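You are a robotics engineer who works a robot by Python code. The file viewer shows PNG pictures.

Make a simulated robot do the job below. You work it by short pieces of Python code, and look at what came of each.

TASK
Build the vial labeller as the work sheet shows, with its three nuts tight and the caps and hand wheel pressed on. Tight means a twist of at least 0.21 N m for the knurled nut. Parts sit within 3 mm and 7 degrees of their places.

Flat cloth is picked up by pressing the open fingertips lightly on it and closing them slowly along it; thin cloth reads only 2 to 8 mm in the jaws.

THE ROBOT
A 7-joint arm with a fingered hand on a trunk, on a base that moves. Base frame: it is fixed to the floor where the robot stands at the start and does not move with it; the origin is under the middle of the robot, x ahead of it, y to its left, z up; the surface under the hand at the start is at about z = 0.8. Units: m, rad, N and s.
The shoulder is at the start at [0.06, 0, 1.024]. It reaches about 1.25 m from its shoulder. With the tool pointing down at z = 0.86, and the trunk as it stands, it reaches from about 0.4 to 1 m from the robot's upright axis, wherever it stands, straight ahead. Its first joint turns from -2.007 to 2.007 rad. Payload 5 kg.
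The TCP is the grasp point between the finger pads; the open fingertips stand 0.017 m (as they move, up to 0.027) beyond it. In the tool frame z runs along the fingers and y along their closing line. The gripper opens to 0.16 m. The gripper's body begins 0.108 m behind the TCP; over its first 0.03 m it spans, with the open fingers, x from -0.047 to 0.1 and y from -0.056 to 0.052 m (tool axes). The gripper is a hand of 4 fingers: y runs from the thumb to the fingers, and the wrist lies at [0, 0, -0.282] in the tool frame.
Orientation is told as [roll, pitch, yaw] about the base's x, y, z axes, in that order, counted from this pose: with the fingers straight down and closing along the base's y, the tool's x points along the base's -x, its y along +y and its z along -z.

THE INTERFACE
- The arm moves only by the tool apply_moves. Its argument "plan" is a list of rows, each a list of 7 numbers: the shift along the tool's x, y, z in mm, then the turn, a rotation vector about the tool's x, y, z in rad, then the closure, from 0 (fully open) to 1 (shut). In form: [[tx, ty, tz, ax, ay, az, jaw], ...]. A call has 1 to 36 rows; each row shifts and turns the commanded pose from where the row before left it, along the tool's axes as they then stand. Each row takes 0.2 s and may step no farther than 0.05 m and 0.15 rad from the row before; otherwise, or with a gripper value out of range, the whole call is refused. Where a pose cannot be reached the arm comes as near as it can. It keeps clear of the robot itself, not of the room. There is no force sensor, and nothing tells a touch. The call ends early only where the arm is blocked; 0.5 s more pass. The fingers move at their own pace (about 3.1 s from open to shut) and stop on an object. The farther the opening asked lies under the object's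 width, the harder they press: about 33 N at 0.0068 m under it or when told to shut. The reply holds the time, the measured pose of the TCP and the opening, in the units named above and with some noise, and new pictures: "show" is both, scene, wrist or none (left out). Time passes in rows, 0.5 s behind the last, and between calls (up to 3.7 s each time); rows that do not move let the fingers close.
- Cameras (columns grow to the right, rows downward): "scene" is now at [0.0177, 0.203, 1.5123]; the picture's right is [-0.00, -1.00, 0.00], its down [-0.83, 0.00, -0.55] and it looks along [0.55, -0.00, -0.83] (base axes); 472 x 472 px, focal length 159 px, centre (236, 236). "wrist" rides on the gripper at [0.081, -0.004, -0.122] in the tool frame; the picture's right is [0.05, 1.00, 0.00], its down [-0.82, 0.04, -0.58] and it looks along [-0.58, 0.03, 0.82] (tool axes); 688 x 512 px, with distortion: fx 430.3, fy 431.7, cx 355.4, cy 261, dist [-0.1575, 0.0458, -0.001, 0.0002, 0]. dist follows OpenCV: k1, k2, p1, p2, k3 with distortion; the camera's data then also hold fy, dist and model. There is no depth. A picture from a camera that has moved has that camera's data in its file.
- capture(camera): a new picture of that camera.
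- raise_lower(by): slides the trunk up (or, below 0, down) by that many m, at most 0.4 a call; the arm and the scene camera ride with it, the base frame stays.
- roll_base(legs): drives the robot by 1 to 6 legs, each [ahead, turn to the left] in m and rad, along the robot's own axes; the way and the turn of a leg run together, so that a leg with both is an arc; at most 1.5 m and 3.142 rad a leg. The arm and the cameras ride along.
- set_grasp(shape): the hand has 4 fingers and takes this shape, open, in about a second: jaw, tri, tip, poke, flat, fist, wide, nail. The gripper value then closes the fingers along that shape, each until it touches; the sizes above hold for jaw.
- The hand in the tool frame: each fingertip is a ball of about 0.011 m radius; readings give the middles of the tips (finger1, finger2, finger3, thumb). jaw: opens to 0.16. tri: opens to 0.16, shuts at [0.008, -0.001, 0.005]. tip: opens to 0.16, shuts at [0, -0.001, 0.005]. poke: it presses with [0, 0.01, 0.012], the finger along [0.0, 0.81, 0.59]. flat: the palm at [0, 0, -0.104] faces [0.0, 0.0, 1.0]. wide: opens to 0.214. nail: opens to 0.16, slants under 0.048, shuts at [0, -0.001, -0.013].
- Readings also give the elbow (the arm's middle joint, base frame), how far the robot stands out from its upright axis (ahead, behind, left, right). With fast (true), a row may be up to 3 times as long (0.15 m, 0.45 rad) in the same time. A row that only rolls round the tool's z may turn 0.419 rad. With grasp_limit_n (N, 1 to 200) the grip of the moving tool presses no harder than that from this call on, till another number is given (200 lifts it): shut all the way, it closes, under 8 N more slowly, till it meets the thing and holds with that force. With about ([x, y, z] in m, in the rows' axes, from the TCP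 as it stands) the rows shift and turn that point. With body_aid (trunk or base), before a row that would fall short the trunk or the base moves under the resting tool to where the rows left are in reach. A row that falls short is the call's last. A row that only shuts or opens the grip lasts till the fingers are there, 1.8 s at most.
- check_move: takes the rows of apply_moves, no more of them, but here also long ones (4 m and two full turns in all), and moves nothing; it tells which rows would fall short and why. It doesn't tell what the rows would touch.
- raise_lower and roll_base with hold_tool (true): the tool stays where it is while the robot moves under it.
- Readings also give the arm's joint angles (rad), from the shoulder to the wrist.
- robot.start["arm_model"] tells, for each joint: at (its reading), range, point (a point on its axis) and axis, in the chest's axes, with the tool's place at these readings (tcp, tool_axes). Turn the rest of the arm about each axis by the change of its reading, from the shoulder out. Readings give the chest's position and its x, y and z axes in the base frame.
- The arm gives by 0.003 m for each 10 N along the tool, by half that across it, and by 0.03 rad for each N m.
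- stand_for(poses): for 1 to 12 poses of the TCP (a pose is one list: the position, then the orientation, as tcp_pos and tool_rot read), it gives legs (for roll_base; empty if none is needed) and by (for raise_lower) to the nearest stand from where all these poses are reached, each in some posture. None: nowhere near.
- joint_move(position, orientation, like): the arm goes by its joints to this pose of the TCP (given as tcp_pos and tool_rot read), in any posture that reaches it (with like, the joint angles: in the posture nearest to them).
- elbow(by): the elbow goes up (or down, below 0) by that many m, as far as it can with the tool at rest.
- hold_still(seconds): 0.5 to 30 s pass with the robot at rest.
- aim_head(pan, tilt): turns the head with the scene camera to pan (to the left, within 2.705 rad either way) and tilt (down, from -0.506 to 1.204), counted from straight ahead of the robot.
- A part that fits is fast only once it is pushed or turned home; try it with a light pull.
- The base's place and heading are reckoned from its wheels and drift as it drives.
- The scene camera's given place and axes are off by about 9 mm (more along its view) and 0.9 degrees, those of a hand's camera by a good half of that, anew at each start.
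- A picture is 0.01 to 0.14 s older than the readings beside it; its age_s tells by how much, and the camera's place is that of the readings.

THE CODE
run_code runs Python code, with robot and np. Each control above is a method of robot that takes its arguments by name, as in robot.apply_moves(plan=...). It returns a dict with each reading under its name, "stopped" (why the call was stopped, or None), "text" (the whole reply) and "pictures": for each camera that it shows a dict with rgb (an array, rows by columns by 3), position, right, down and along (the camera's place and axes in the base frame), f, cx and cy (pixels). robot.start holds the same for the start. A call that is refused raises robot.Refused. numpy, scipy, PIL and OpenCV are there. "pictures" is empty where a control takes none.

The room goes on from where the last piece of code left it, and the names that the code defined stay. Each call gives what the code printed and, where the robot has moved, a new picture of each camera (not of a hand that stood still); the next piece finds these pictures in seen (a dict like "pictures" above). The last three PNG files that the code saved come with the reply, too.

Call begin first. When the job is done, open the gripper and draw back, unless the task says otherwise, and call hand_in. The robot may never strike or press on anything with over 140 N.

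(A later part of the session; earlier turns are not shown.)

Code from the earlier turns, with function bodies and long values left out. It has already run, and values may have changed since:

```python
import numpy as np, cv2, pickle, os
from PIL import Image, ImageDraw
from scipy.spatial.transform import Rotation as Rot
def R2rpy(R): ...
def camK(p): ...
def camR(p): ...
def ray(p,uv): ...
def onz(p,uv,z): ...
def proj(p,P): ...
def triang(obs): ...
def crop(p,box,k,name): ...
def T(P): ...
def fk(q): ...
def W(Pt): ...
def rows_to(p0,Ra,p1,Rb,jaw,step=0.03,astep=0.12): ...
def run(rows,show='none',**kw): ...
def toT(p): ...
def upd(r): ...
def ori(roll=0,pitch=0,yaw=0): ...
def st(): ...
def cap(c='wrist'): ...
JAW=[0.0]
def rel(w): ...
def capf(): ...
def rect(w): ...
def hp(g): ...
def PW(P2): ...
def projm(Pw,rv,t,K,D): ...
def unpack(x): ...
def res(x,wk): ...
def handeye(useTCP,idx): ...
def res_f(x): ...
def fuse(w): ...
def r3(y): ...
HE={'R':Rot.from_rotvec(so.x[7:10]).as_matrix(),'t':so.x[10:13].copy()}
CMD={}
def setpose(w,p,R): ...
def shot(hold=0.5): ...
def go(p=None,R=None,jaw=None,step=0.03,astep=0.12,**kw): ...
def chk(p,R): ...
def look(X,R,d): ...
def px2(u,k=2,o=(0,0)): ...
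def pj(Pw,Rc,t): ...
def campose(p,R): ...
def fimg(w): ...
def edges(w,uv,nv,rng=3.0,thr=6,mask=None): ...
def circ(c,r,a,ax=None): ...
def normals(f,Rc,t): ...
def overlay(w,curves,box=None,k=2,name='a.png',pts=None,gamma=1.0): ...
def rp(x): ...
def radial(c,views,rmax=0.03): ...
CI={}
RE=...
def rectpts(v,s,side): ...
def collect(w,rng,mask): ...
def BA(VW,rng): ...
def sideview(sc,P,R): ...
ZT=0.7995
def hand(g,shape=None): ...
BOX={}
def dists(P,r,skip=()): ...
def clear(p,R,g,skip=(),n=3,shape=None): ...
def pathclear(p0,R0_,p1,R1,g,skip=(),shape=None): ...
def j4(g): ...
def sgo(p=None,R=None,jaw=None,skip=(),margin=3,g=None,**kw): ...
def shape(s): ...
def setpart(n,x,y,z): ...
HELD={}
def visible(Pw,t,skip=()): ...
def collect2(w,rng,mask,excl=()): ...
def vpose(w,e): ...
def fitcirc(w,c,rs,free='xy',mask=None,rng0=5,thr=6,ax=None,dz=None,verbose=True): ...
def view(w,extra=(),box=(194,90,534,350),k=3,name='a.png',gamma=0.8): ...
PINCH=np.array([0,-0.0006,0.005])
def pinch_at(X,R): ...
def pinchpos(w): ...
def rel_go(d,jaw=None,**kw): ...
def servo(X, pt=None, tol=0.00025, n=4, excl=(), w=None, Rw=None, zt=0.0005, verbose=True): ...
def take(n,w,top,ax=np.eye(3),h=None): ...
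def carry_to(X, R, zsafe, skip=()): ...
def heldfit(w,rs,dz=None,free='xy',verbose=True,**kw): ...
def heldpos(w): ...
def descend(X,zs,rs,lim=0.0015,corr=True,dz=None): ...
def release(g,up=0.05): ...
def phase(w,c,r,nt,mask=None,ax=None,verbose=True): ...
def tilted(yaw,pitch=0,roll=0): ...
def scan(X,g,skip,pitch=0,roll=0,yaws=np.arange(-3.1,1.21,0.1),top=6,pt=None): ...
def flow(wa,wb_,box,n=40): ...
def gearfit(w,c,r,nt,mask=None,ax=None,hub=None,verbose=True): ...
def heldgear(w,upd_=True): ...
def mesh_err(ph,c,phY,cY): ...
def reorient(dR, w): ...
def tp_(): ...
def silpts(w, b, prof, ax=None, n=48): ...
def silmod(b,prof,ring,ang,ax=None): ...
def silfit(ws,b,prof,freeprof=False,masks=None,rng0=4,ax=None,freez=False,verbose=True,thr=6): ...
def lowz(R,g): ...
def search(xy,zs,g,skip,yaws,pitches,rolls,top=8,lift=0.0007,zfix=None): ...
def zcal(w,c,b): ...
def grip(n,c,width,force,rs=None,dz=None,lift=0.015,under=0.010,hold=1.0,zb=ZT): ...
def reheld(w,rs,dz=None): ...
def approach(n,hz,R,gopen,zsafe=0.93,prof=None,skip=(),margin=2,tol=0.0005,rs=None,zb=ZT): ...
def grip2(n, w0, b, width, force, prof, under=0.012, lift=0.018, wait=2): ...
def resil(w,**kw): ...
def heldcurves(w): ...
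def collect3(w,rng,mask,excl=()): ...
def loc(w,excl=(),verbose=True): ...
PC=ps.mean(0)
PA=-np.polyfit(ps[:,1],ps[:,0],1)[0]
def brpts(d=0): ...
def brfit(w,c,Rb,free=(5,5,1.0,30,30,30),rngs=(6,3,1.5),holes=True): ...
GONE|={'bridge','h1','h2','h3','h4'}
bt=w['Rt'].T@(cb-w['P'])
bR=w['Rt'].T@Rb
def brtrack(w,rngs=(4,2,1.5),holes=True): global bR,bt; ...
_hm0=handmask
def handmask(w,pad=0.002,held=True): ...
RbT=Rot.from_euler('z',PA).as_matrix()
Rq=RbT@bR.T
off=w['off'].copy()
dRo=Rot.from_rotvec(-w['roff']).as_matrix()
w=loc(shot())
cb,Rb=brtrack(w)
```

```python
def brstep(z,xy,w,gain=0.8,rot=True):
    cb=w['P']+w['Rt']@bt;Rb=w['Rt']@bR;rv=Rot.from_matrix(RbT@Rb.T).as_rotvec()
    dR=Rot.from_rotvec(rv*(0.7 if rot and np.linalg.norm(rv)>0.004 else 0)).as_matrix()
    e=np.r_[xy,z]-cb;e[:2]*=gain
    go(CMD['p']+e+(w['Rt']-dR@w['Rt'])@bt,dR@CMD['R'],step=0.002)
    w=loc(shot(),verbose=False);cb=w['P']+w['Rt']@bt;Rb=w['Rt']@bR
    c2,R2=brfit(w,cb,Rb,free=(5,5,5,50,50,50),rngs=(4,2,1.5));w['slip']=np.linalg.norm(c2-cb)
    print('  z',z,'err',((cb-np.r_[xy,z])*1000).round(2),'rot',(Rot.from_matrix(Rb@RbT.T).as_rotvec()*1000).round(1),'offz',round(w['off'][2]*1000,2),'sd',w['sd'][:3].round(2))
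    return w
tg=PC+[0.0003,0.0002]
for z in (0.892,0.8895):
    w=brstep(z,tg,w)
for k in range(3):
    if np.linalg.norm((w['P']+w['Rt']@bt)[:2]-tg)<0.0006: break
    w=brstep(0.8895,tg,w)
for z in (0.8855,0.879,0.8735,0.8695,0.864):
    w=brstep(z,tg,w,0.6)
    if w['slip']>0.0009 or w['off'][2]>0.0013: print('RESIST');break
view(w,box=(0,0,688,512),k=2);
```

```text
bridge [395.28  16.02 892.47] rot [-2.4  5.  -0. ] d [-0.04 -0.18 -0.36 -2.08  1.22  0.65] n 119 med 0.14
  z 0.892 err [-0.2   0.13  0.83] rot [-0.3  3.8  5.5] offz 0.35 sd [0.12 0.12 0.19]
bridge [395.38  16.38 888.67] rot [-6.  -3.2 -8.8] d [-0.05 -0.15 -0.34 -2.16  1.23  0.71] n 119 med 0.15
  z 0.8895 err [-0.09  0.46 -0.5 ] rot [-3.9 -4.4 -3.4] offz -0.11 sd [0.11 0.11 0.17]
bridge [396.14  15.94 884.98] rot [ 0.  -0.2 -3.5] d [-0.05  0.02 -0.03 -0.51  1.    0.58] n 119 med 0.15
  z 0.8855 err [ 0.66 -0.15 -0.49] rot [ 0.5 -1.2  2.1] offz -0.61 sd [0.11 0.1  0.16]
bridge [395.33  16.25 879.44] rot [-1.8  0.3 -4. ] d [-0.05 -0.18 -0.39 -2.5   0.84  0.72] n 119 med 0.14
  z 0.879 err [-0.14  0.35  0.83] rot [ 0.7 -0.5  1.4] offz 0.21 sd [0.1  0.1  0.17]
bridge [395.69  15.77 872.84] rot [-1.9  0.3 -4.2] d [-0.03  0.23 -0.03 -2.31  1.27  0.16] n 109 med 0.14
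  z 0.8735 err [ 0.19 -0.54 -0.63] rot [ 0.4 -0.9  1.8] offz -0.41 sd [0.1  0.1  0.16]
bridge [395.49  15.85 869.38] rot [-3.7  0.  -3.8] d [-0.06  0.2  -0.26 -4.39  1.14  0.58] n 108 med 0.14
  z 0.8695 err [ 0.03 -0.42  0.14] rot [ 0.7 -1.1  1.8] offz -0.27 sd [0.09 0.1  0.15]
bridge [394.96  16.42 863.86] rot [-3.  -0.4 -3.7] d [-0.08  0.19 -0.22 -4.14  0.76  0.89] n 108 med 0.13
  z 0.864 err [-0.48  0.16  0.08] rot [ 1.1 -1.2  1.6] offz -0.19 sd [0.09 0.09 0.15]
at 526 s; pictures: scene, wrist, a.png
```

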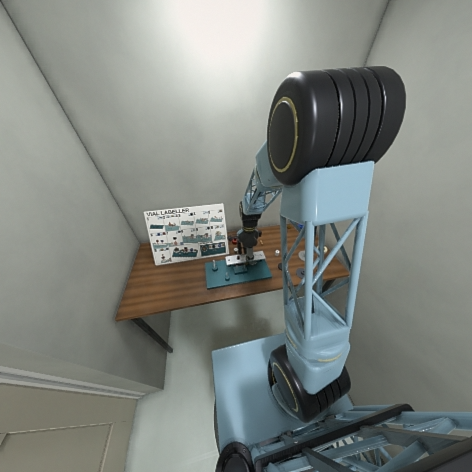

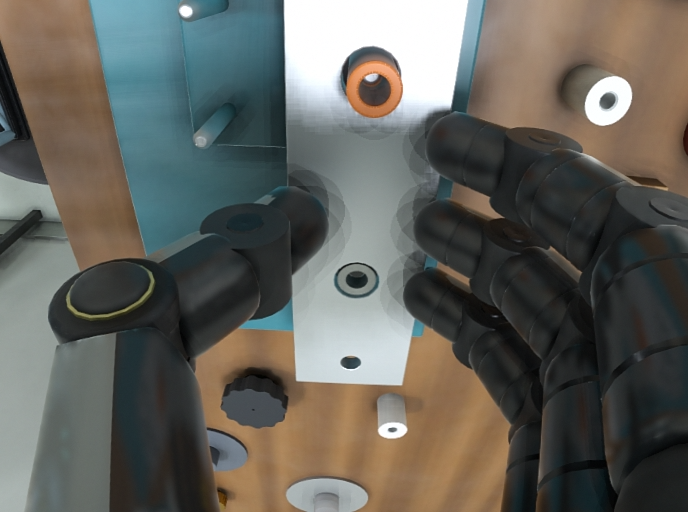

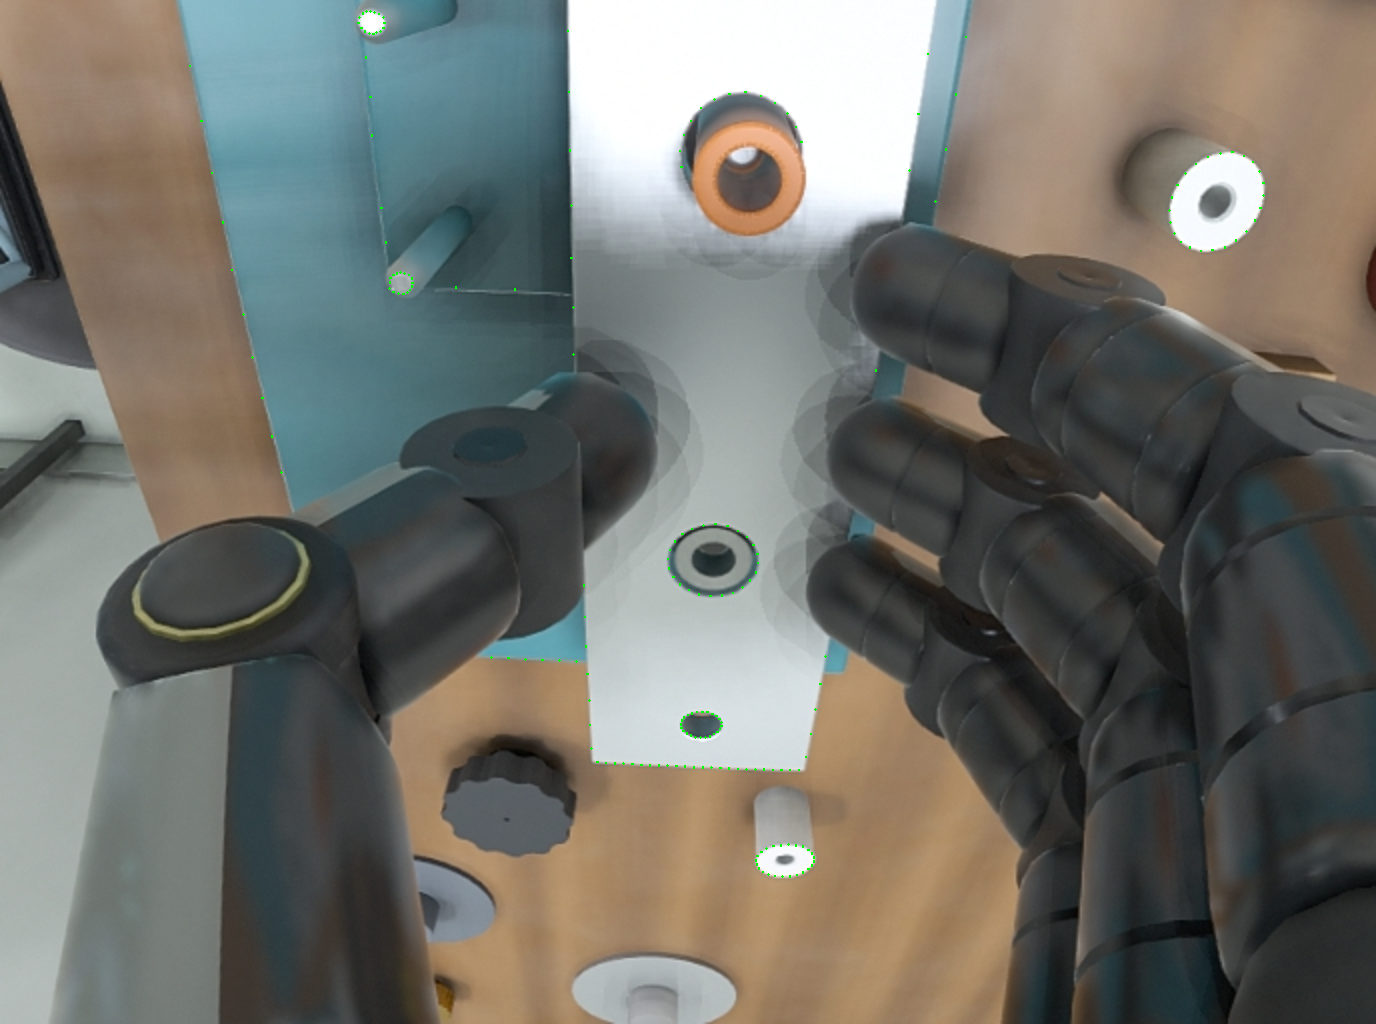

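```python
tg=PC+[0.0001,-0.0001]
print(clear(np.r_[PC,0.8392]-w['Rt']@bt,w['Rt'],0.029,('sR','sL','sp1','sp2'),4),clear(np.r_[PC,0.8392]-w['Rt']@bt,w['Rt'],0.042,('sR','sL','sp1','sp2'),4))
for z in (0.860,0.856,0.850,0.844,0.8402):
    w=brstep(z,tg,w,0.6)
    if w['slip']>0.0012 or w['off'][2]>0.0013: print('RESIST');break
view(w,box=(0,0,688,512),k=2);
```

```text
[(7.9, 'block', 'thumb'), (7.9, 'wht', 'finger'), (10.2, 'org', 'fnail'), (11.9, 'pW', 'finger')] [(7.4, 'block', 'thumb'), (11.6, 'gR', 'thumb2'), (12.1, 'wht', 'finger'), (13.9, 'org', 'finger')]
bridge [395.41  16.16 859.79] rot [-1.7 -0.  -4.2] d [-0.05  0.18 -0.09 -2.68  0.98  0.49] n 96 med 0.13
  z 0.86 err [ 0.14  0.2  -0.13] rot [ 1.  -1.   1.4] offz -0.32 sd [0.09 0.09 0.15]
bridge [395.72  16.01 855.2 ] rot [-4.1  0.3 -4.5] d [-0.06  0.16 -0.31 -4.49  1.25  0.37] n 97 med 0.16
  z 0.856 err [ 0.46  0.07 -0.49] rot [ 0.4 -1.   1.3] offz -0.81 sd [0.1  0.1  0.13]
bridge [395.07  16.43 849.76] rot [-3.4 -0.  -3.9] d [-0.04  0.17 -0.25 -4.15  1.1   0.52] n 88 med 0.17
  z 0.85 err [-0.21  0.49  0.02] rot [ 0.7 -1.1  1.7] offz -0.79 sd [0.09 0.09 0.12]
bridge [395.52  15.77 844.5 ] rot [-3.1  0.3 -3.9] d [-0.03  0.22 -0.1  -3.21  1.02  0.52] n 87 med 0.16
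  z 0.844 err [ 0.23 -0.23  0.6 ] rot [ 0.1 -0.7  1.7] offz -0.19 sd [0.08 0.09 0.12]
bridge [395.77  15.95 839.99] rot [-2.8  0.2 -4. ] d [-0.    0.19 -0.15 -3.29  1.26  0.26] n 84 med 0.16
  z 0.8402 err [ 0.45 -0.02 -0.06] rot [ 0.5 -1.1  1.9] offz -0.25 sd [0.08 0.09 0.12]
at 533 s; pictures: scene, wrist, a.png
```

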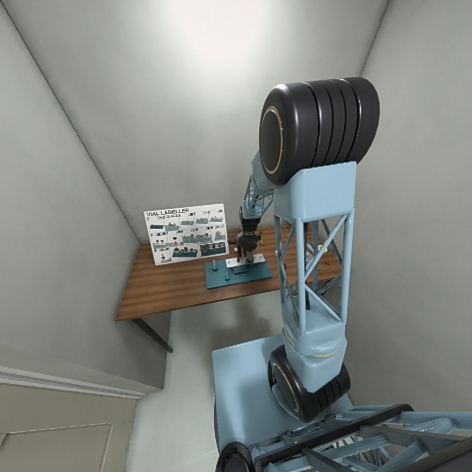

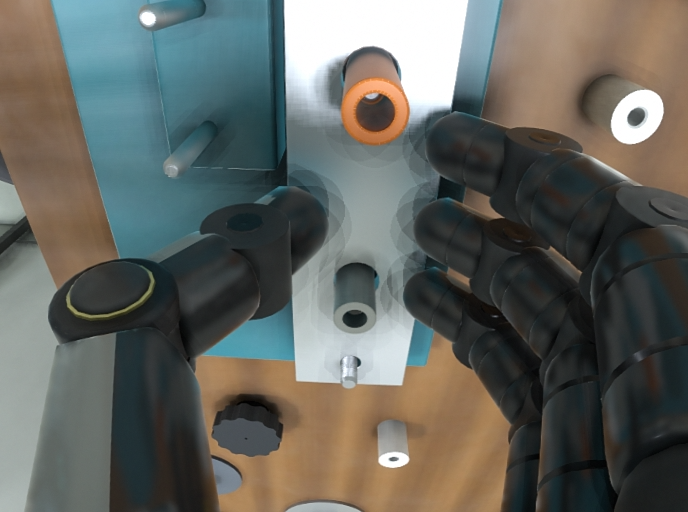

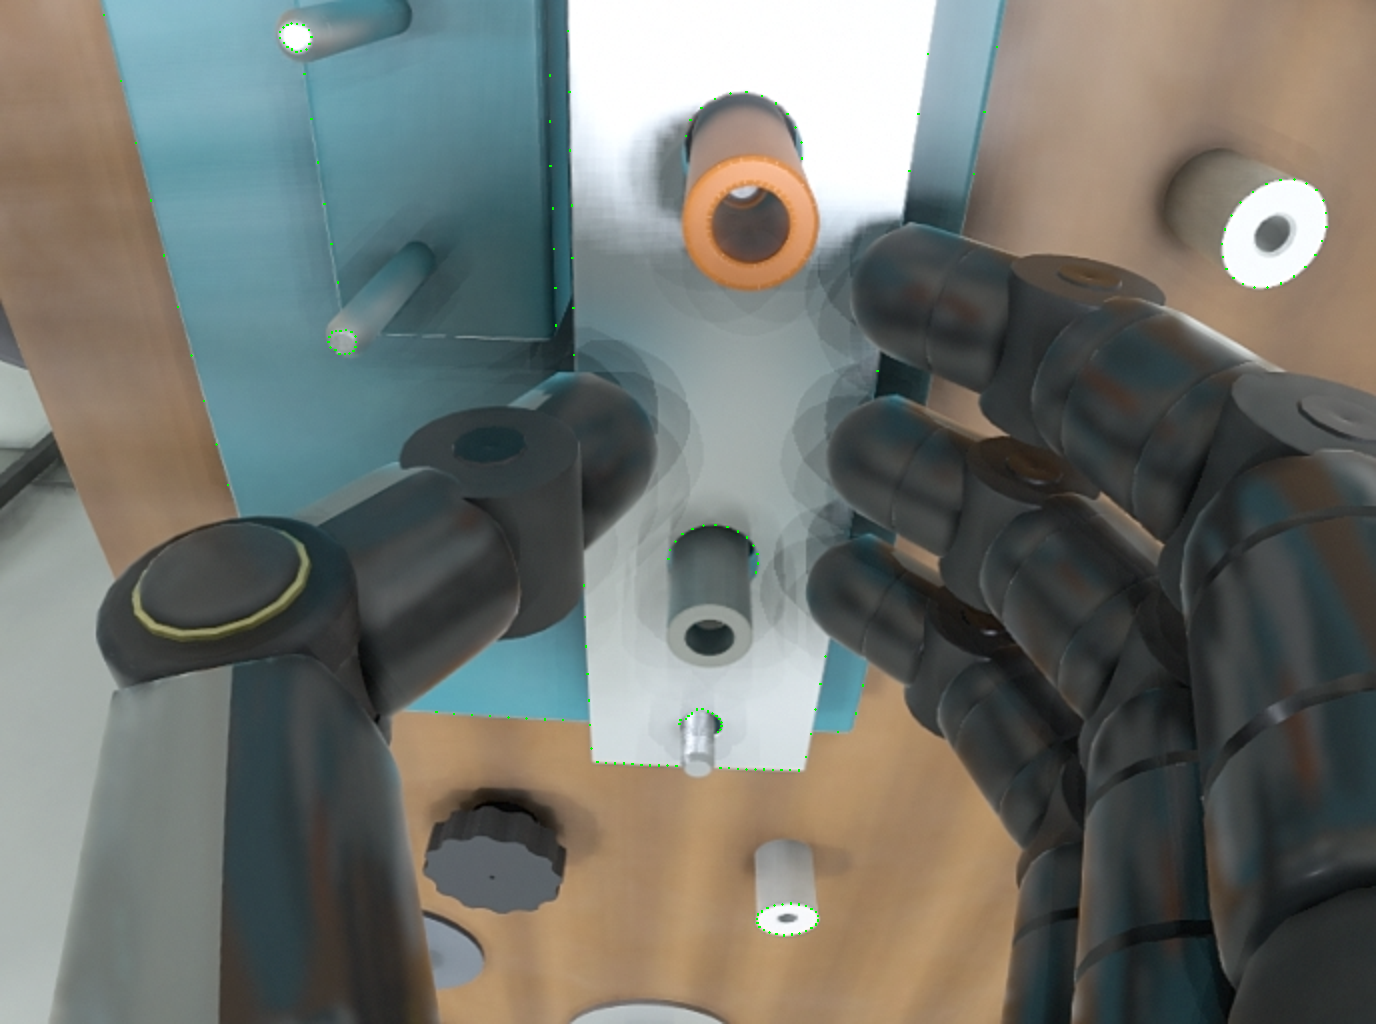

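```python
release(0.042,0.08)
w=loc(shot());cb,Rb=brfit(w,np.r_[PC,0.8393],RbT,free=(5,5,5,50,50,50),rngs=(4,2,1.5));view(w,box=(0,0,688,512),k=2)
ZB=0.8392
BOX['bridge']=np.r_[cb[:2],ZB,Rot.from_matrix(Rb).as_rotvec()[2],0.0269,0.1059];RE['bridge2']=BOX['bridge'].copy()
for n,zc in (('sR',ZB+0.016),('sL',ZB+0.016),('sp',0.8955)):
  for shp,sp_,gs in (('tip','both',(0.026,0.038)),('jaw','both',(0.015,0.038))):
    o=[]
    for yw in np.arange(-4.4,1.41,0.1):
        R=tilted(yw);o.append(min(clear(np.r_[CI[n][:2],zc]-R@PINCH,R,g_,(n,'bridge','sp1','sp2','block'),1,shp)[0] for g_ in gs))
    print(n,shp,' '.join(f'{y:.1f}:{c[0]:.0f}' for y,c in zip(np.arange(-4.4,1.41,0.1),o) if c[0]>0))
```

```text
tips [[30.0, 32.0, 7.0], [-0.0, 32.0, 6.0], [-30.0, 31.0, 6.0], [1.0, -34.0, 5.0]] 0.0429
loc P [397.1   8.  937. ] off [-0.97 -3.25 -0.72] E [ 0.1  0.5 -1.   0.3  0.2  0. ] sd [0.1  0.1  0.18] n 219 med 0.28 gap 0.0429
bridge [395.61  16.08 839.39] rot [ 1.  -3.8 -4.9] d [ 0.39  0.21  0.09  1.03 -3.75  1.22] n 99 med 0.13
sR tip -4.4:23 -4.3:21 -4.2:18 -4.1:16 -4.0:14 -3.9:13 -3.8:10 -3.7:6 -3.6:2 -2.7:2 -2.6:6 -2.5:9 -2.4:13 -2.3:14 -2.2:16 -2.1:18 -2.0:20 -1.9:23 -1.8:23 -1.7:23 -1.6:23 -1.5:23 -1.4:23 -1.3:23 -1.2:21 -1.1:19 -1.0:17 -0.9:15 -0.8:14 -0.7:12 -0.6:8 -0.5:4 0.5:4 0.8:1 0.9:13 1.0:17 1.1:19 1.2:21 1.3:23 1.4:23
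sR jaw -4.4:17 -4.3:19 -4.2:18 -4.1:17 -4.0:15 -3.9:13 -3.8:10 -3.7:6 -3.6:2 -2.7:2 -2.6:6 -2.5:9 -2.4:13 -2.3:15 -2.2:16 -2.1:18 -2.0:19 -1.9:18 -1.8:15 -1.7:12 -1.6:9 -1.5:6 -1.4:3 1.4:3
sL tip -3.9:3 -3.8:8 -3.7:6 -3.6:1 -2.7:1 -2.6:6 -2.5:10 -2.4:13 -2.3:15 -2.2:16 -2.1:10 -0.9:1 -0.8:4 -0.7:8 -0.6:5 -0.5:1 0.5:2 0.6:6 0.7:10 0.8:14 0.9:16 1.0:15 1.1:17 1.2:20 1.3:20 1.4:19
sL jaw -1.8:1 -1.7:4 -1.6:8 -1.5:11 -1.4:8 -1.3:4 -1.2:2 -0.9:1 -0.8:4 -0.7:8 -0.6:5 -0.5:1 0.7:0 0.8:4 0.9:10 1.0:10 1.1:6 1.2:2
sp tip -4.4:42 -4.3:41 -4.2:41 -4.1:40 -4.0:39 -3.9:33 -3.8:30 -3.7:31 -3.6:34 -3.5:28 -3.4:25 -3.3:24 -3.2:25 -3.1:29 -3.0:27 -2.9:24 -2.8:24 -2.7:26 -2.6:31 -2.5:39 -2.4:38 -2.3:33 -2.2:28 -2.1:24 -2.0:21 -1.9:19 -1.8:18 -1.7:19 -1.6:20 -1.5:20 -1.4:18 -1.3:18 -1.2:20 -1.1:22 -1.0:26 -0.9:30 -0.8:35 -0.7:41 -0.6:45 -0.5:45 -0.4:45 -0.3:45 -0.2:45 -0.1:45 -0.0:45 0.1:45 0.2:45 0.3:45 0.4:45 0.5:45 0.6:45 0.7:45 0.8:45 0.9:45 1.0:45 1.1:45 1.2:45 1.3:45 1.4:45
sp jaw -4.4:37 -4.3:40 -4.2:41 -4.1:40 -4.0:41 -3.9:41 -3.8:38 -3.7:36 -3.6:34 -3.5:34 -3.4:35 -3.3:37 -3.2:40 -3.1:42 -3.0:44 -2.9:44 -2.8:44 -2.7:44 -2.6:44 -2.5:44 -2.4:42 -2.3:41 -2.2:41 -2.1:41 -2.0:42 -1.9:44 -1.8:44 -1.7:44 -1.6:44 -1.5:44 -1.4:44 -1.3:44 -1.2:44 -1.1:44 -1.0:44 -0.9:44 -0.8:44 -0.7:44 -0.6:44 -0.5:44 -0.4:44 -0.3:44 -0.2:44 -0.1:44 -0.0:44 0.1:44 0.2:44 0.3:44 0.4:44 0.5:44 0.6:44 0.7:44 0.8:44 0.9:44 1.0:44 1.1:44 1.2:42 1.3:40 1.4:37
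at 538 s; pictures: scene, wrist, a.png
```

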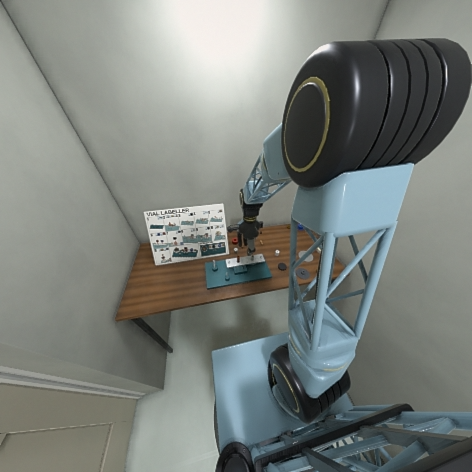

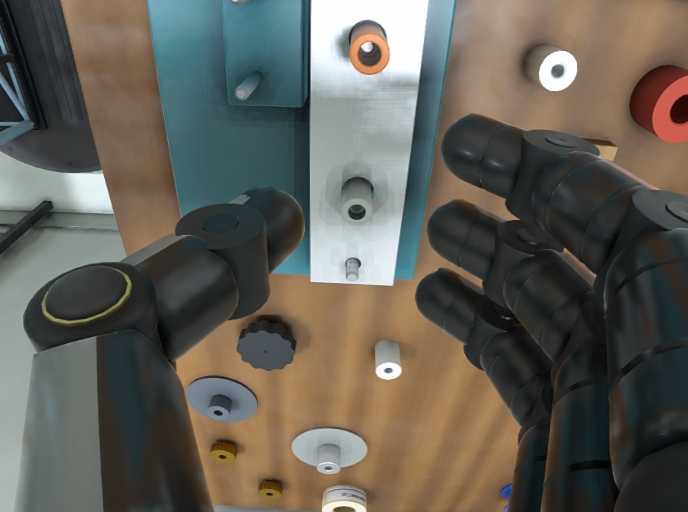

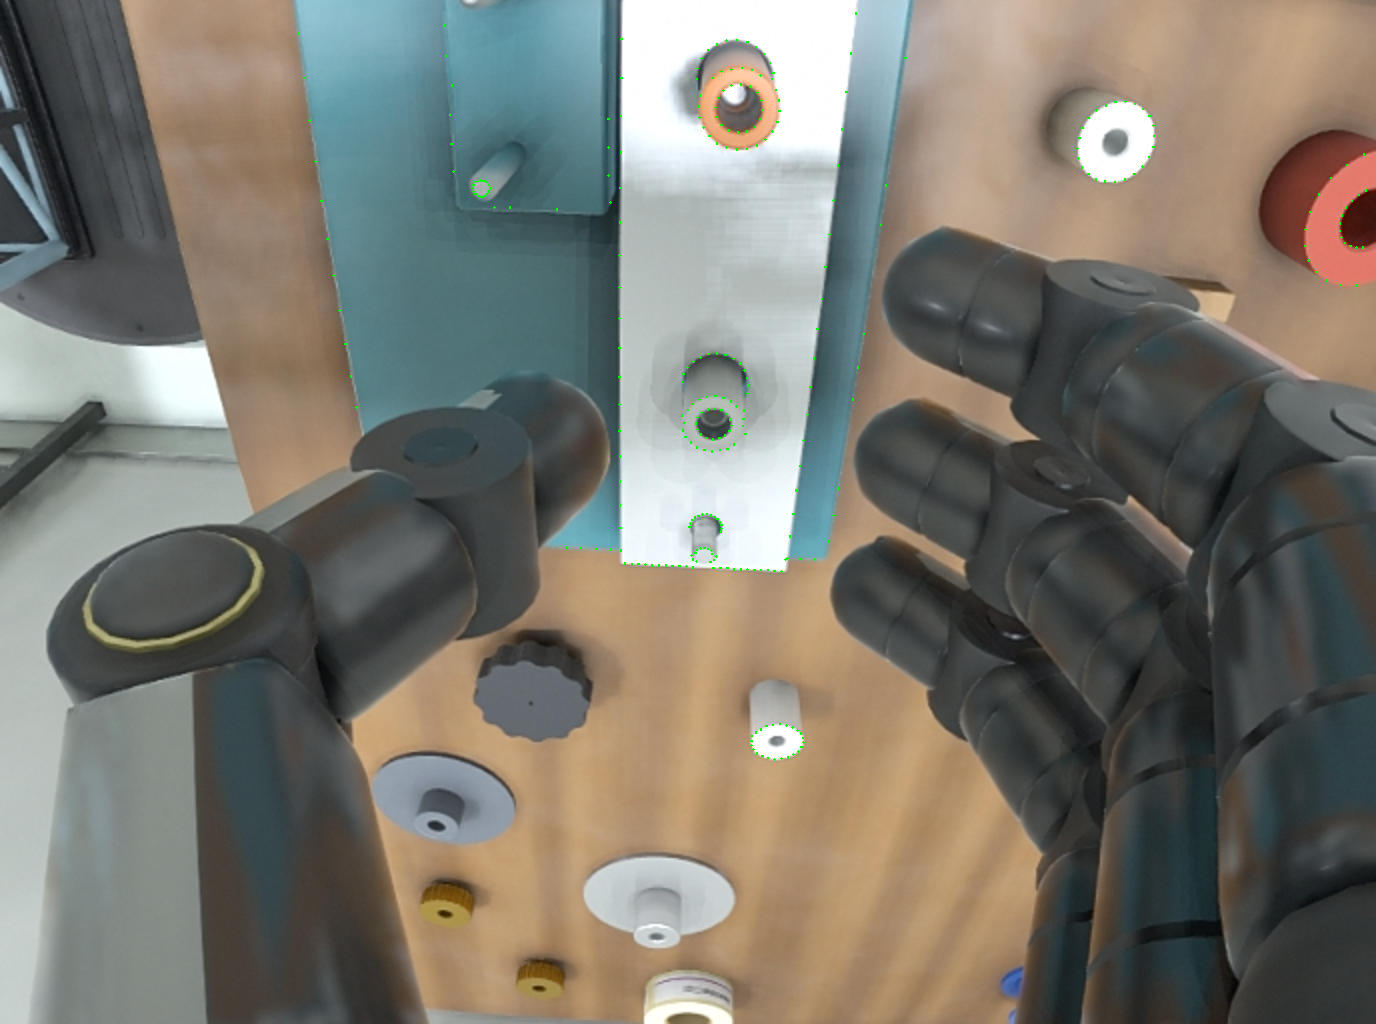

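```python
sgo([0.36,-0.2,0.96],tilted(-1.0));shape('tip');go(jaw=j4(0.04));upd(robot.hold_still(seconds=1.0))
for n in ('nut2','nut3'): print(n,scan([*CI[n][:2],ZT+0.0155],0.04,(n,'table'),top=10))
search(CI['nut1'],ZT,0.038,('nut1','table'),np.arange(-0.3,1.2,0.1),(-0.3,-0.2,-0.15,-0.1),(0.0,0.03),top=4)
for yw in np.arange(1.3,2.7,0.1): print(round(yw,1),clear(np.r_[CI['sL'][:2],ZB+0.016]-tilted(yw)@PINCH,tilted(yw),0.036,('sL','bridge','sp2','block'),1),end='')
```

```text
nut2 [(1.1, 37.3, 'd2', 'finger'), (1.2, 36.6, 'd1', 'thumb'), (1.0, 34.3, 'd2', 'finger'), (0.9, 31.4, 'd2', 'finger'), (0.8, 28.1, 'd2', 'finger'), (0.7, 24.8, 'd2', 'finger'), (0.6, 21.6, 'd2', 'finger'), (-0.9, 21.3, 'd1', 'spare'), (-0.8, 20.6, 'd2', 'finger'), (-2.2, 19.9, 'roll', 'spare')]
nut3 [(0.5, 21.4, 'nut2', 'finger2'), (0.0, 20.6, 'wallR', 'thumb2'), (-0.1, 18.9, 'd1', 'spare'), (0.1, 18.7, 'nut2', 'spare'), (0.4, 18.1, 'nut2', 'spare'), (0.6, 17.6, 'nut2', 'spare'), (-1.2, 16.4, 'd1', 'spare'), (0.8, 16.3, 'nut2', 'spare'), (0.2, 16.0, 'nut2', 'spare'), (0.3, 15.8, 'nut2', 'spare')]
((19.2, 'wallB', 'thumb2'), 0.6, -0.3, 0.0, np.float64(15.1))
((19.1, 'blue', 'thumb2'), 0.5, -0.3, 0.03, np.float64(16.1))
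((19.1, 'blue', 'thumb2'), 0.5, -0.3, 0.0, np.float64(15.1))
((17.8, 'wallB', 'thumb2'), 0.6, -0.3, 0.03, np.float64(16.1))
1.3 [(20.7, 'gL', 'finger2')]1.4 [(18.8, 'gL', 'spare')]1.5 [(15.8, 'gL', 'spare')]1.6 [(13.7, 'gM', 'finger2')]1.7 [(8.7, 'gM', 'finger2')]1.8 [(3.8, 'gM', 'finger2')]1.9 [(-0.5, 'gM', 'finger2')]2.0 [(-3.8, 'gM', 'finger2')]2.1 [(-5.0, 'gM', 'finger2')]2.2 [(-3.5, 'gM', 'finger2')]2.3 [(-0.0, 'gM', 'finger2')]2.4 [(4.4, 'gM', 'finger2')]2.5 [(9.3, 'gM', 'finger2')]2.6 [(5.3, 'org', 'finger2')]
at 545 s; pictures: scene, wrist
```

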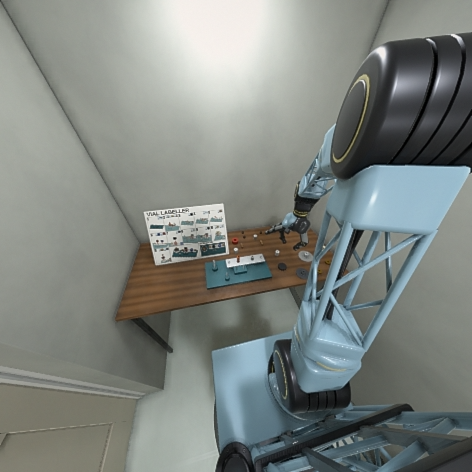

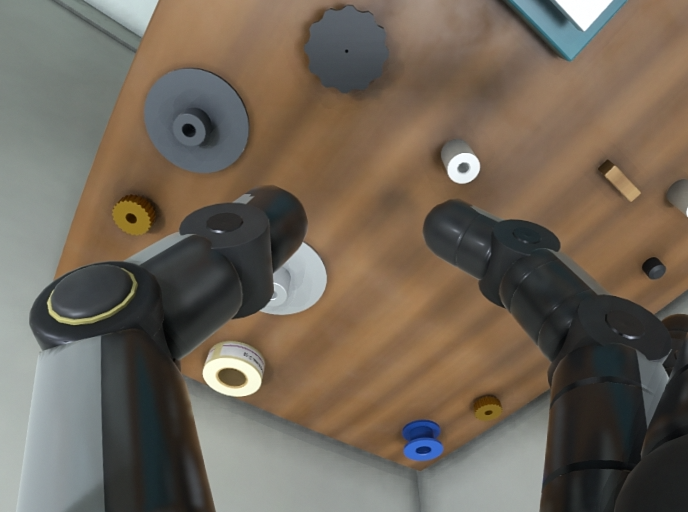

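```python
R=tilted(-0.85);w,c=approach('nut2',ZT+0.0148,R,0.040);view(w)
for nt in (20,22,24,25,26,28,30): print(nt,end=' ');gearfit(w,c,0.0146,nt)
print(radial(c,[w],0.02))
```

```text
loc P [ 263.1 -365.3  838.2] off [-1.65 -2.59 -1.12] E [-0.1  1.2 -0.1  0.4  0.2  0.3] sd [0.12 0.1  0.17] n 95 med 0.25 gap 0.0391
circ [ 263.01 -363.04  814.66] d [ 0.   -0.04  0.  ] tilt [ 0. -0.] D [8.64] n 48 med 0.05
circ [ 262.97 -362.97  814.66] d [-0.05  0.07  0.  ] tilt [-0. -0.] D [8.62] n 48 med 0.08
 err [-0.72 -0.4  -2.26] off [-1.  -2.1 -0.9] sd [0.11 0.08 0.16]
circ [ 262.97 -363.06  814.66] d [ 0.   -0.09  0.  ] tilt [ 0. -0.] D [8.63] n 48 med 0.08
 err [ 0.45  0.37 -0.22] off [-1.6 -2.7 -0.6] sd [0.12 0.08 0.15]
circ [ 263.01 -362.93  814.66] d [0.04 0.13 0.  ] tilt [-0. -0.] D [8.63] n 48 med 0.07
 err [-0.81 -0.3  -0.06] off [-0.6 -2.1 -0.6] sd [0.11 0.08 0.16]
circ [ 263.02 -362.92  814.66] d [0.01 0.01 0.  ] tilt [-0. -0.] D [8.64] n 48 med 0.07
 err [ 0.34  0.48 -0.01] off [-1.1 -2.7 -0.6] sd [0.11 0.08 0.15]
20 gear c [ 263.02 -362.83  814.66] d [-0.    0.08  0.  ] phase frac 0.142 n 20 rms 0.67
22 gear c [ 262.93 -361.36  814.66] d [-0.09  1.56  0.  ] phase frac -0.043 n 22 rms 0.39
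24 gear c [ 263.04 -362.92  814.66] d [ 0.02 -0.    0.  ] phase frac 0.466 n 24 rms 0.05
25 gear c [ 263.72 -363.54  814.66] d [ 0.7  -0.63  0.  ] phase frac -0.15 n 25 rms 0.31
26 gear c [ 263.48 -362.12  814.66] d [0.46 0.79 0.  ] phase frac -0.226 n 26 rms 0.5
28 gear c [ 263.06 -362.97  814.66] d [ 0.04 -0.05  0.  ] phase frac 0.326 n 28 rms 0.56
30 gear c [ 263.   -362.94  814.66] d [-0.03 -0.03  0.  ] phase frac 0.4 n 30 rms 0.58
(1, [(np.float64(8.6), 65), (np.float64(29.0), 14), (np.float64(29.6), 14), (np.float64(30.2), 14)])
at 554 s; pictures: scene, wrist, a.png
```

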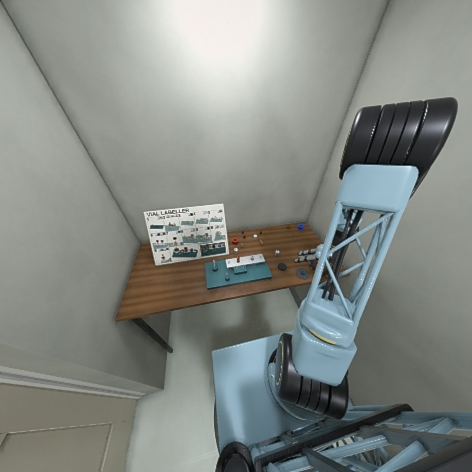

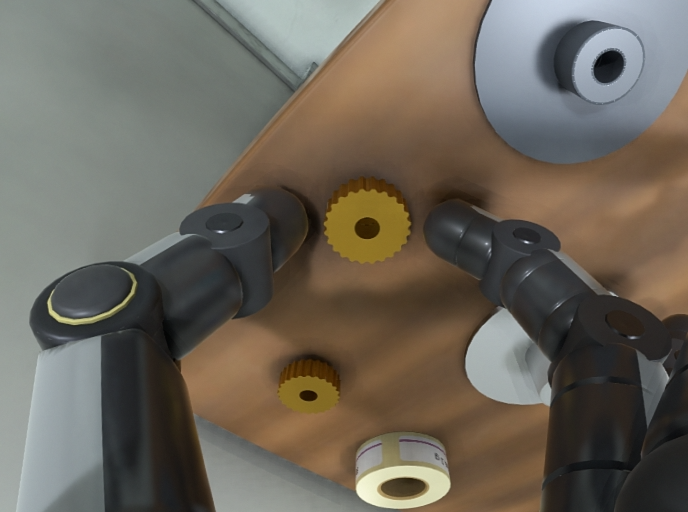

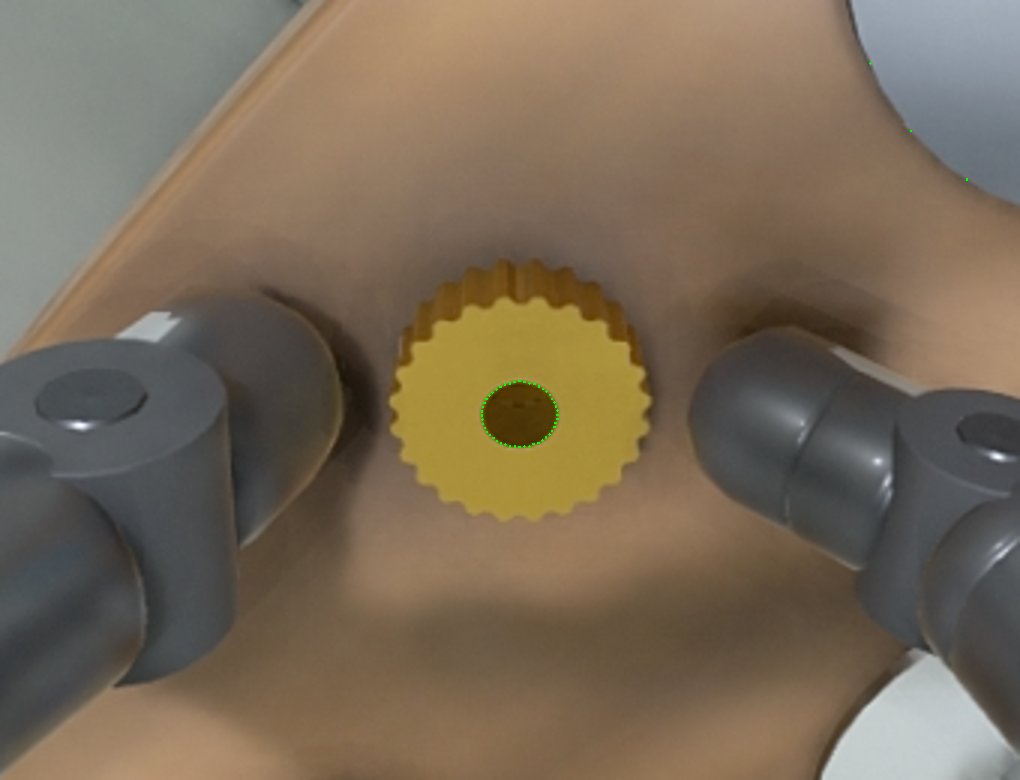

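```python
CI['nut2'][3]=0.0043
w=grip('nut2',c,0.030,12,under=0.014)
P_=CI['sR'];R=tilted(-0.65)
carry_to([P_[0],P_[1],P_[2]+0.005],R,0.90,skip=('sR',))
w=loc(shot());reheld(w,[0.0043])
def servo(X,pt=None,tol=0.0004,n=4,excl=(),w=None,zt=0.0006):
    pt=PINCH if pt is None else pt
    for i in range(n+1):
        if w is None: w=loc(shot(),excl,False)
        e=np.array(X)-(w['P']+w['Rt']@pt);print(' servo err',(e*1000).round(2))
        if (np.hypot(*e[:2])<tol and abs(e[2])<zt) or i==n: return w
        if np.linalg.norm(e)>0.008: raise RuntimeError('large servo step')
        go(CMD['p']+e*np.where(np.abs(e)>0.0012,0.85,0.5));w=None
w=servo([P_[0],P_[1],P_[2]+0.0015],HELD['t'],w=w,tol=0.00035);c,_=heldfit(w,[0.0043]);gearfit(w,c,0.0146,24);view(w,name='b.png');print((w['Rt']@HELD['R'])[:,2])
```

```text
loc P [ 263.1 -363.1  819.2] off [-1.11 -2.74 -0.72] E [-0.3  0.  -0.1  0.   0.1  0.3] sd [0.12 0.09 0.16] n 90 med 0.25 gap 0.024
tips [[30.4, 108.2, -0.9], [0.2, 22.8, 6.2], [-30.1, 95.2, 4.0], [0.0, -24.9, 4.5]]
circ [ 263.39 -363.01  814.66] d [ 0.37 -0.09  0.  ] tilt [-0.  0.] D [8.7] n 48 med 0.12
held bottom in tool [-0.09  0.22 19.66]
loc P [ 263.3 -363.5  833.9] off [-0.95 -3.13 -0.95] E [-0.7  0.6  0.2  0.   0.1  0.1] sd [0.12 0.1  0.16] n 95 med 0.19 gap 0.024
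circ [ 263.56 -363.39  829.43] d [ 0. -0.  0.] tilt [-0.  0.] D [8.69] n 48 med 0.09
loc P [394.7 -77.2 878. ] off [-1.11 -2.91 -0.22] E [ 0.2  0.1 -0.1  0.3 -0.2  0. ] sd [0.12 0.08 0.2 ] n 130 med 0.2 gap 0.0241
circ [395.01 -77.15 873.5 ] d [ 0.05 -0.1   0.  ] tilt [-0.  0.] D [8.64] n 48 med 0.09
 servo err [-0.29  3.08 -3.08]
 servo err [ 0.28  0.25 -0.42]
 servo err [ 0.26  0.27 -0.47]
 servo err [ 0.25  0.28 -0.44]
 servo err [-0.2  -0.62  0.22]
circ [394.91 -73.47 870.19] d [-0. -0.  0.] tilt [-0.  0.] D [8.63] n 48 med 0.1
gear c [395.06 -73.5  870.19] d [ 0.15 -0.04  0.  ] phase frac 0.39 n 13 rms 0.05
[-0.0003 -0.0029  1.    ]
at 568 s; pictures: scene, wrist, a.png, b.png
```

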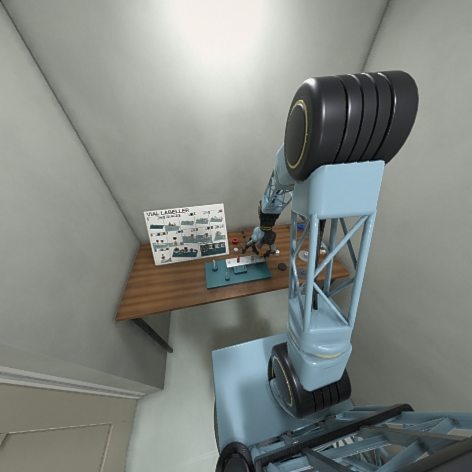

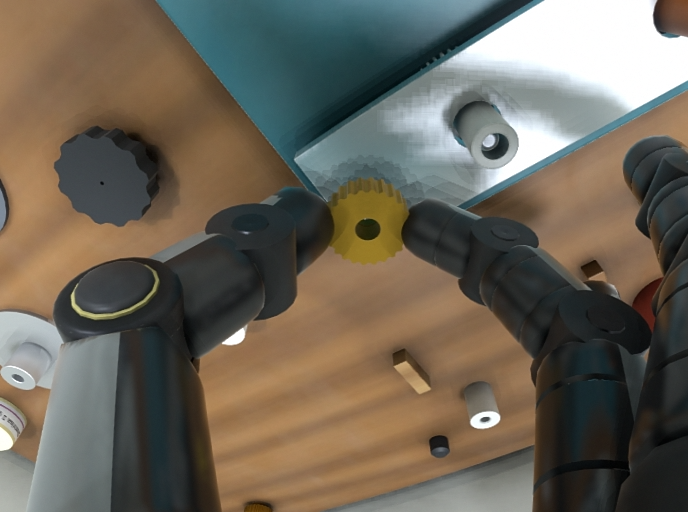

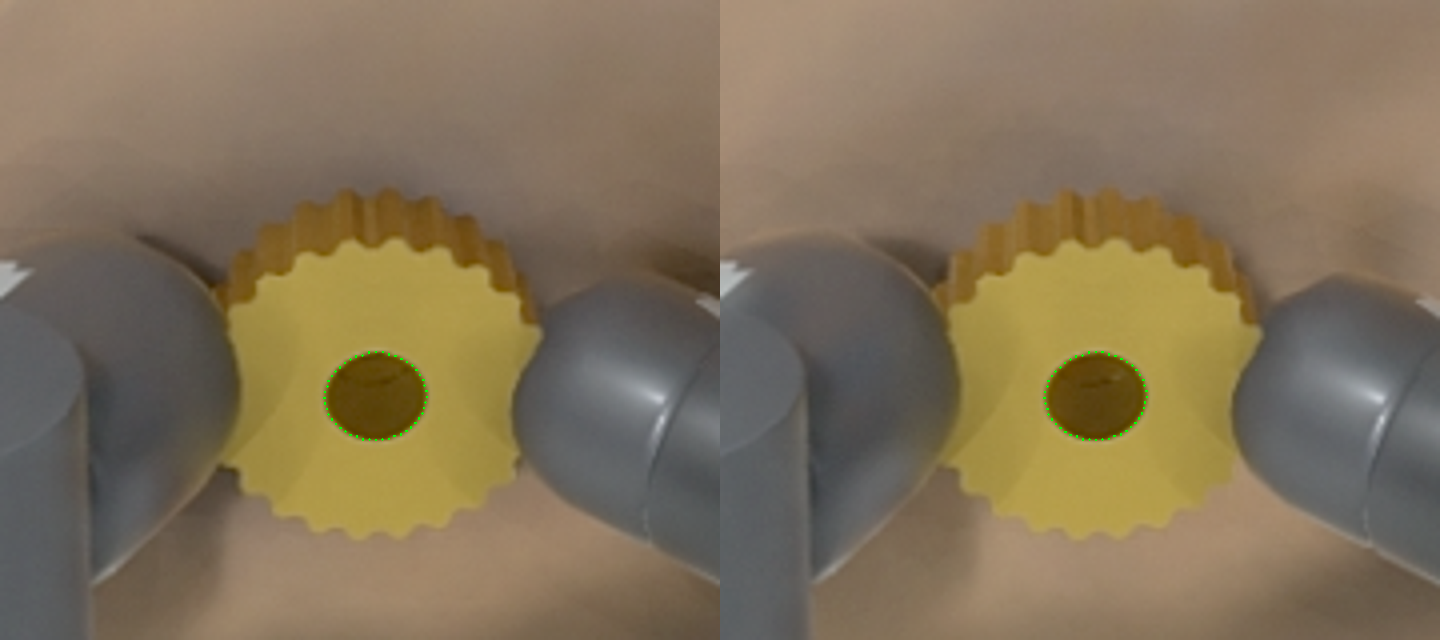

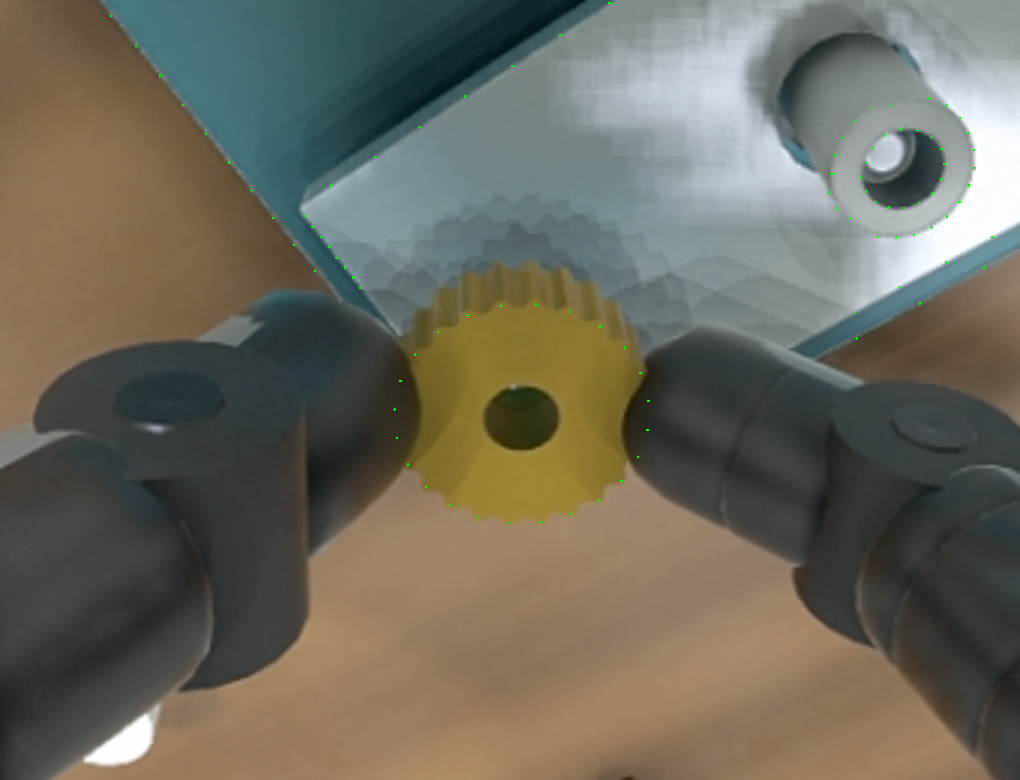

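```python
w=descend(P_,P_[2]-np.array([0.0003,0.0018,0.0033,0.0048,0.0063,0.0078,0.0093,0.0108,0.0123]),[0.0043],lim=0.0011);view(w);c,_=heldfit(w,[0.0043]);gearfit(w,c,0.0146,24);
```

```text
z 853.5 bottom [  0.21  -0.31 853.55] lag 0.1 slip [ 0. -0. -0.] gap 0.0241
 z 852.0 bottom [  0.26  -0.25 851.82] lag -0.04 slip [ 0.01 -0.   -0.  ] gap 0.0241
 z 850.5 bottom [  0.18  -0.12 850.77] lag 0.29 slip [ 0.01 -0.   -0.  ] gap 0.0241
 z 849.0 bottom [  0.27  -0.05 849.47] lag 0.8 slip [ 0.01 -0.01 -0.  ] gap 0.0241
 z 847.5 bottom [ -0.43   0.18 846.83] lag 0.18 slip [0.01 0.01 0.  ] gap 0.0241
 z 846.0 bottom [ -0.08   0.21 846.06] lag 0.28 slip [ 0.01  0.   -0.  ] gap 0.0241
 z 844.5 bottom [  0.06   0.23 844.52] lag 0.35 slip [ 0.01 -0.   -0.  ] gap 0.0241
 z 843.0 bottom [  0.41  -0.09 843.21] lag 0.61 slip [-0.1 -0.2 -0. ] gap 0.0243
 z 841.5 bottom [  0.42  -0.03 842.67] lag 1.83 slip [-0.44 -0.2   0.  ] gap 0.0245
RESISTANCE
circ [395.36 -74.53 857.83] d [ 0.23 -0.42  0.  ] tilt [-0. -0.] D [8.71] n 48 med 0.08
gear c [395.32 -74.49 857.83] d [-0.03  0.04  0.  ] phase frac 0.396 n 14 rms 0.09
at 577 s; pictures: scene, wrist, a.png
```

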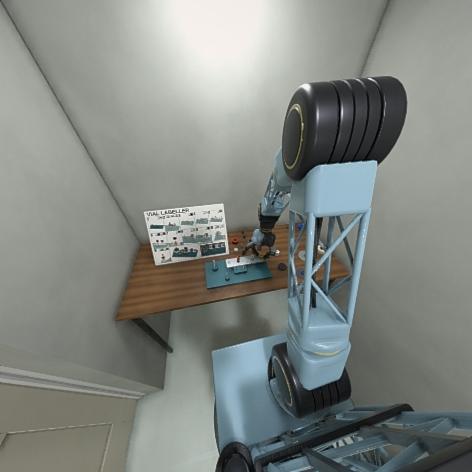

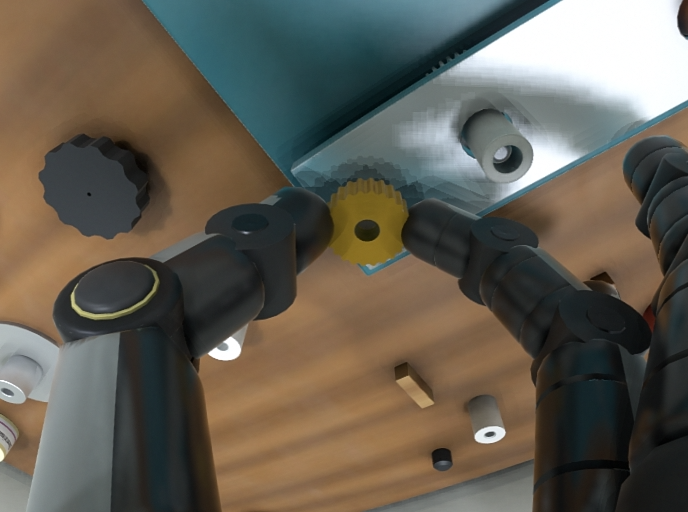

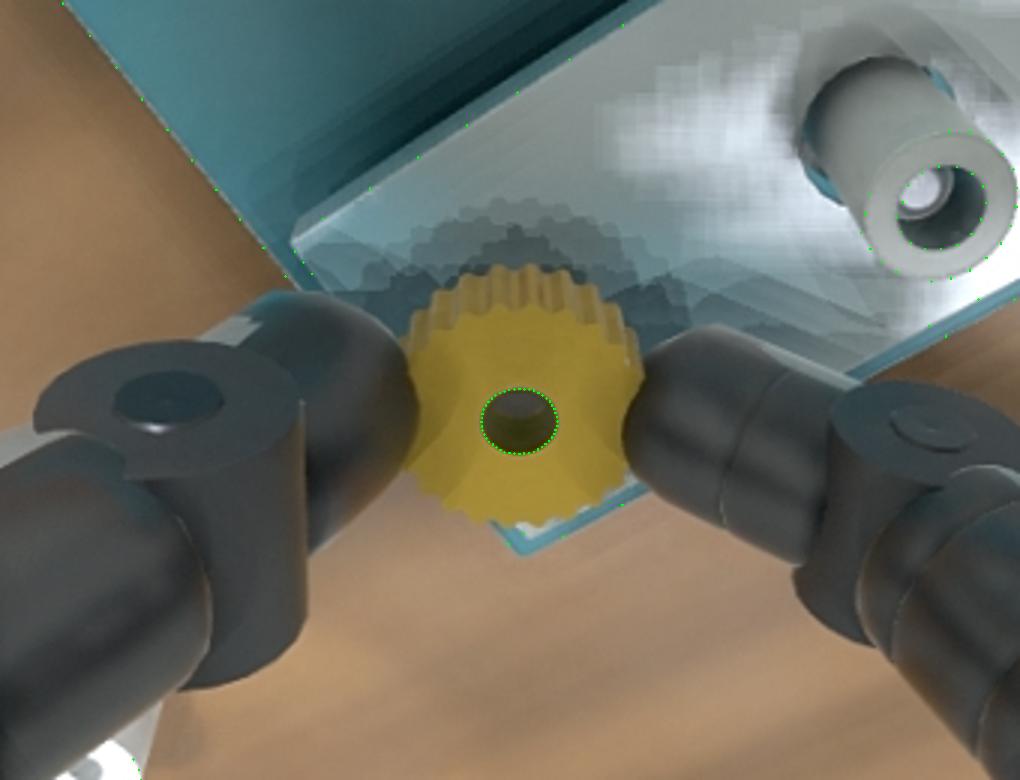

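```python
lib15=r'''
NUT={}
def yawof(R): return np.arctan2(-R[0,1],R[1,1])
def nutlook(w,verbose=True):
    P=NUT['P'];c,_=fitcirc(w,[P[0],P[1],NUT['top']],[0.0043],rng0=4,verbose=False);c2=zcal(w,c,np.r_[P[:2],0])
    g,ph=gearfit(w,c2,0.0146,24,verbose=False);c3=zcal(w,g,np.r_[P[:2],0]);NUT['top']=c2[2]
    y=yawof(w['Rt']);rel=((ph-y)*24/2/np.pi)%1;lat=np.linalg.norm((c2-P)[:2])
    w['ph']=ph;w['rel']=rel;pp=pinchpos(w)
    if verbose: print(f"yaw {y:.3f} lagyaw {1000*(y-yawof(w['cR'])):.0f} top {c2[2]*1000:.2f}/{c3[2]*1000:.2f} lat {lat*1000:.2f} ph {(ph*24/2/np.pi)%1:.2f} inhand {rel:.2f} pinch {((pp-c2)*1000).round(2)} offz {w['off'][2]*1000:.2f} gap {w['gap']*1000:.1f} tipx {(w['tips'][[1,3],0]*1000).round(1)}")
    return w
def turn(dy,dz=0,off=None,astep=0.12,jaw=None,**kw):
    if jaw is not None: JAW[0]=jaw
    c=np.r_[NUT['P'][:2],0]-np.r_[off[:2],0];n=int(np.ceil(abs(dy)/astep));rows=[];p,R=CMD['p'].copy(),CMD['R'].copy()
    for i in range(n):
        Q=Rot.from_euler('z',dy/n).as_matrix();p1=c+Q@(p-c)+[0,0,dz/n];R1=Q@R
        rows+=rows_to(p,R,p1,R1,JAW[0],0.03,0.42);p,R=p1,R1
    r=run(rows,**kw)
    if r.get('stopped'): raise RuntimeError(r['stopped'])
    CMD['p'],CMD['R']=p,R
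'''
open('lib15.py','w').write(lib15);exec(lib15)
NUT.update(P=CI['sR'][:3].copy(),top=0.8583);GONE.add('sR');nutlook(w)
ims=[]
for k in range(4):
    turn(-0.44,-0.0001,w['off']);w=nutlook(loc(shot(),verbose=False));ims.append(np.array(view(w,name=None,box=(274,140,454,300),k=3)))
Image.fromarray(np.vstack([np.hstack(ims[:2]),np.hstack(ims[2:])])).save('a.png')
```

```text
yaw -0.648 lagyaw 2 top 859.15/859.11 lat 0.07 ph 0.39 inhand 0.87 pinch [-0.21 -0.5  -1.81] offz 1.64 gap 24.5 tipx [0.2 0. ]
yaw -1.086 lagyaw 4 top 859.22/859.30 lat 0.12 ph 0.80 inhand 0.95 pinch [-0.36 -0.35 -1.94] offz 1.69 gap 24.5 tipx [0.2 0. ]
yaw -1.527 lagyaw 3 top 859.21/859.14 lat 0.01 ph 0.13 inhand 0.96 pinch [-0.52 -0.19 -2.21] offz 1.50 gap 24.6 tipx [0.2 0. ]
yaw -1.969 lagyaw 1 top 859.03/859.03 lat 0.06 ph 0.45 inhand 0.97 pinch [-0.6   0.04 -2.19] offz 1.45 gap 24.6 tipx [0.2 0. ]
yaw -2.411 lagyaw -1 top 858.96/858.98 lat 0.08 ph 0.76 inhand 0.97 pinch [-0.56  0.28 -2.27] offz 1.40 gap 24.6 tipx [0.2 0. ]
at 584 s; pictures: scene, wrist, a.png
```

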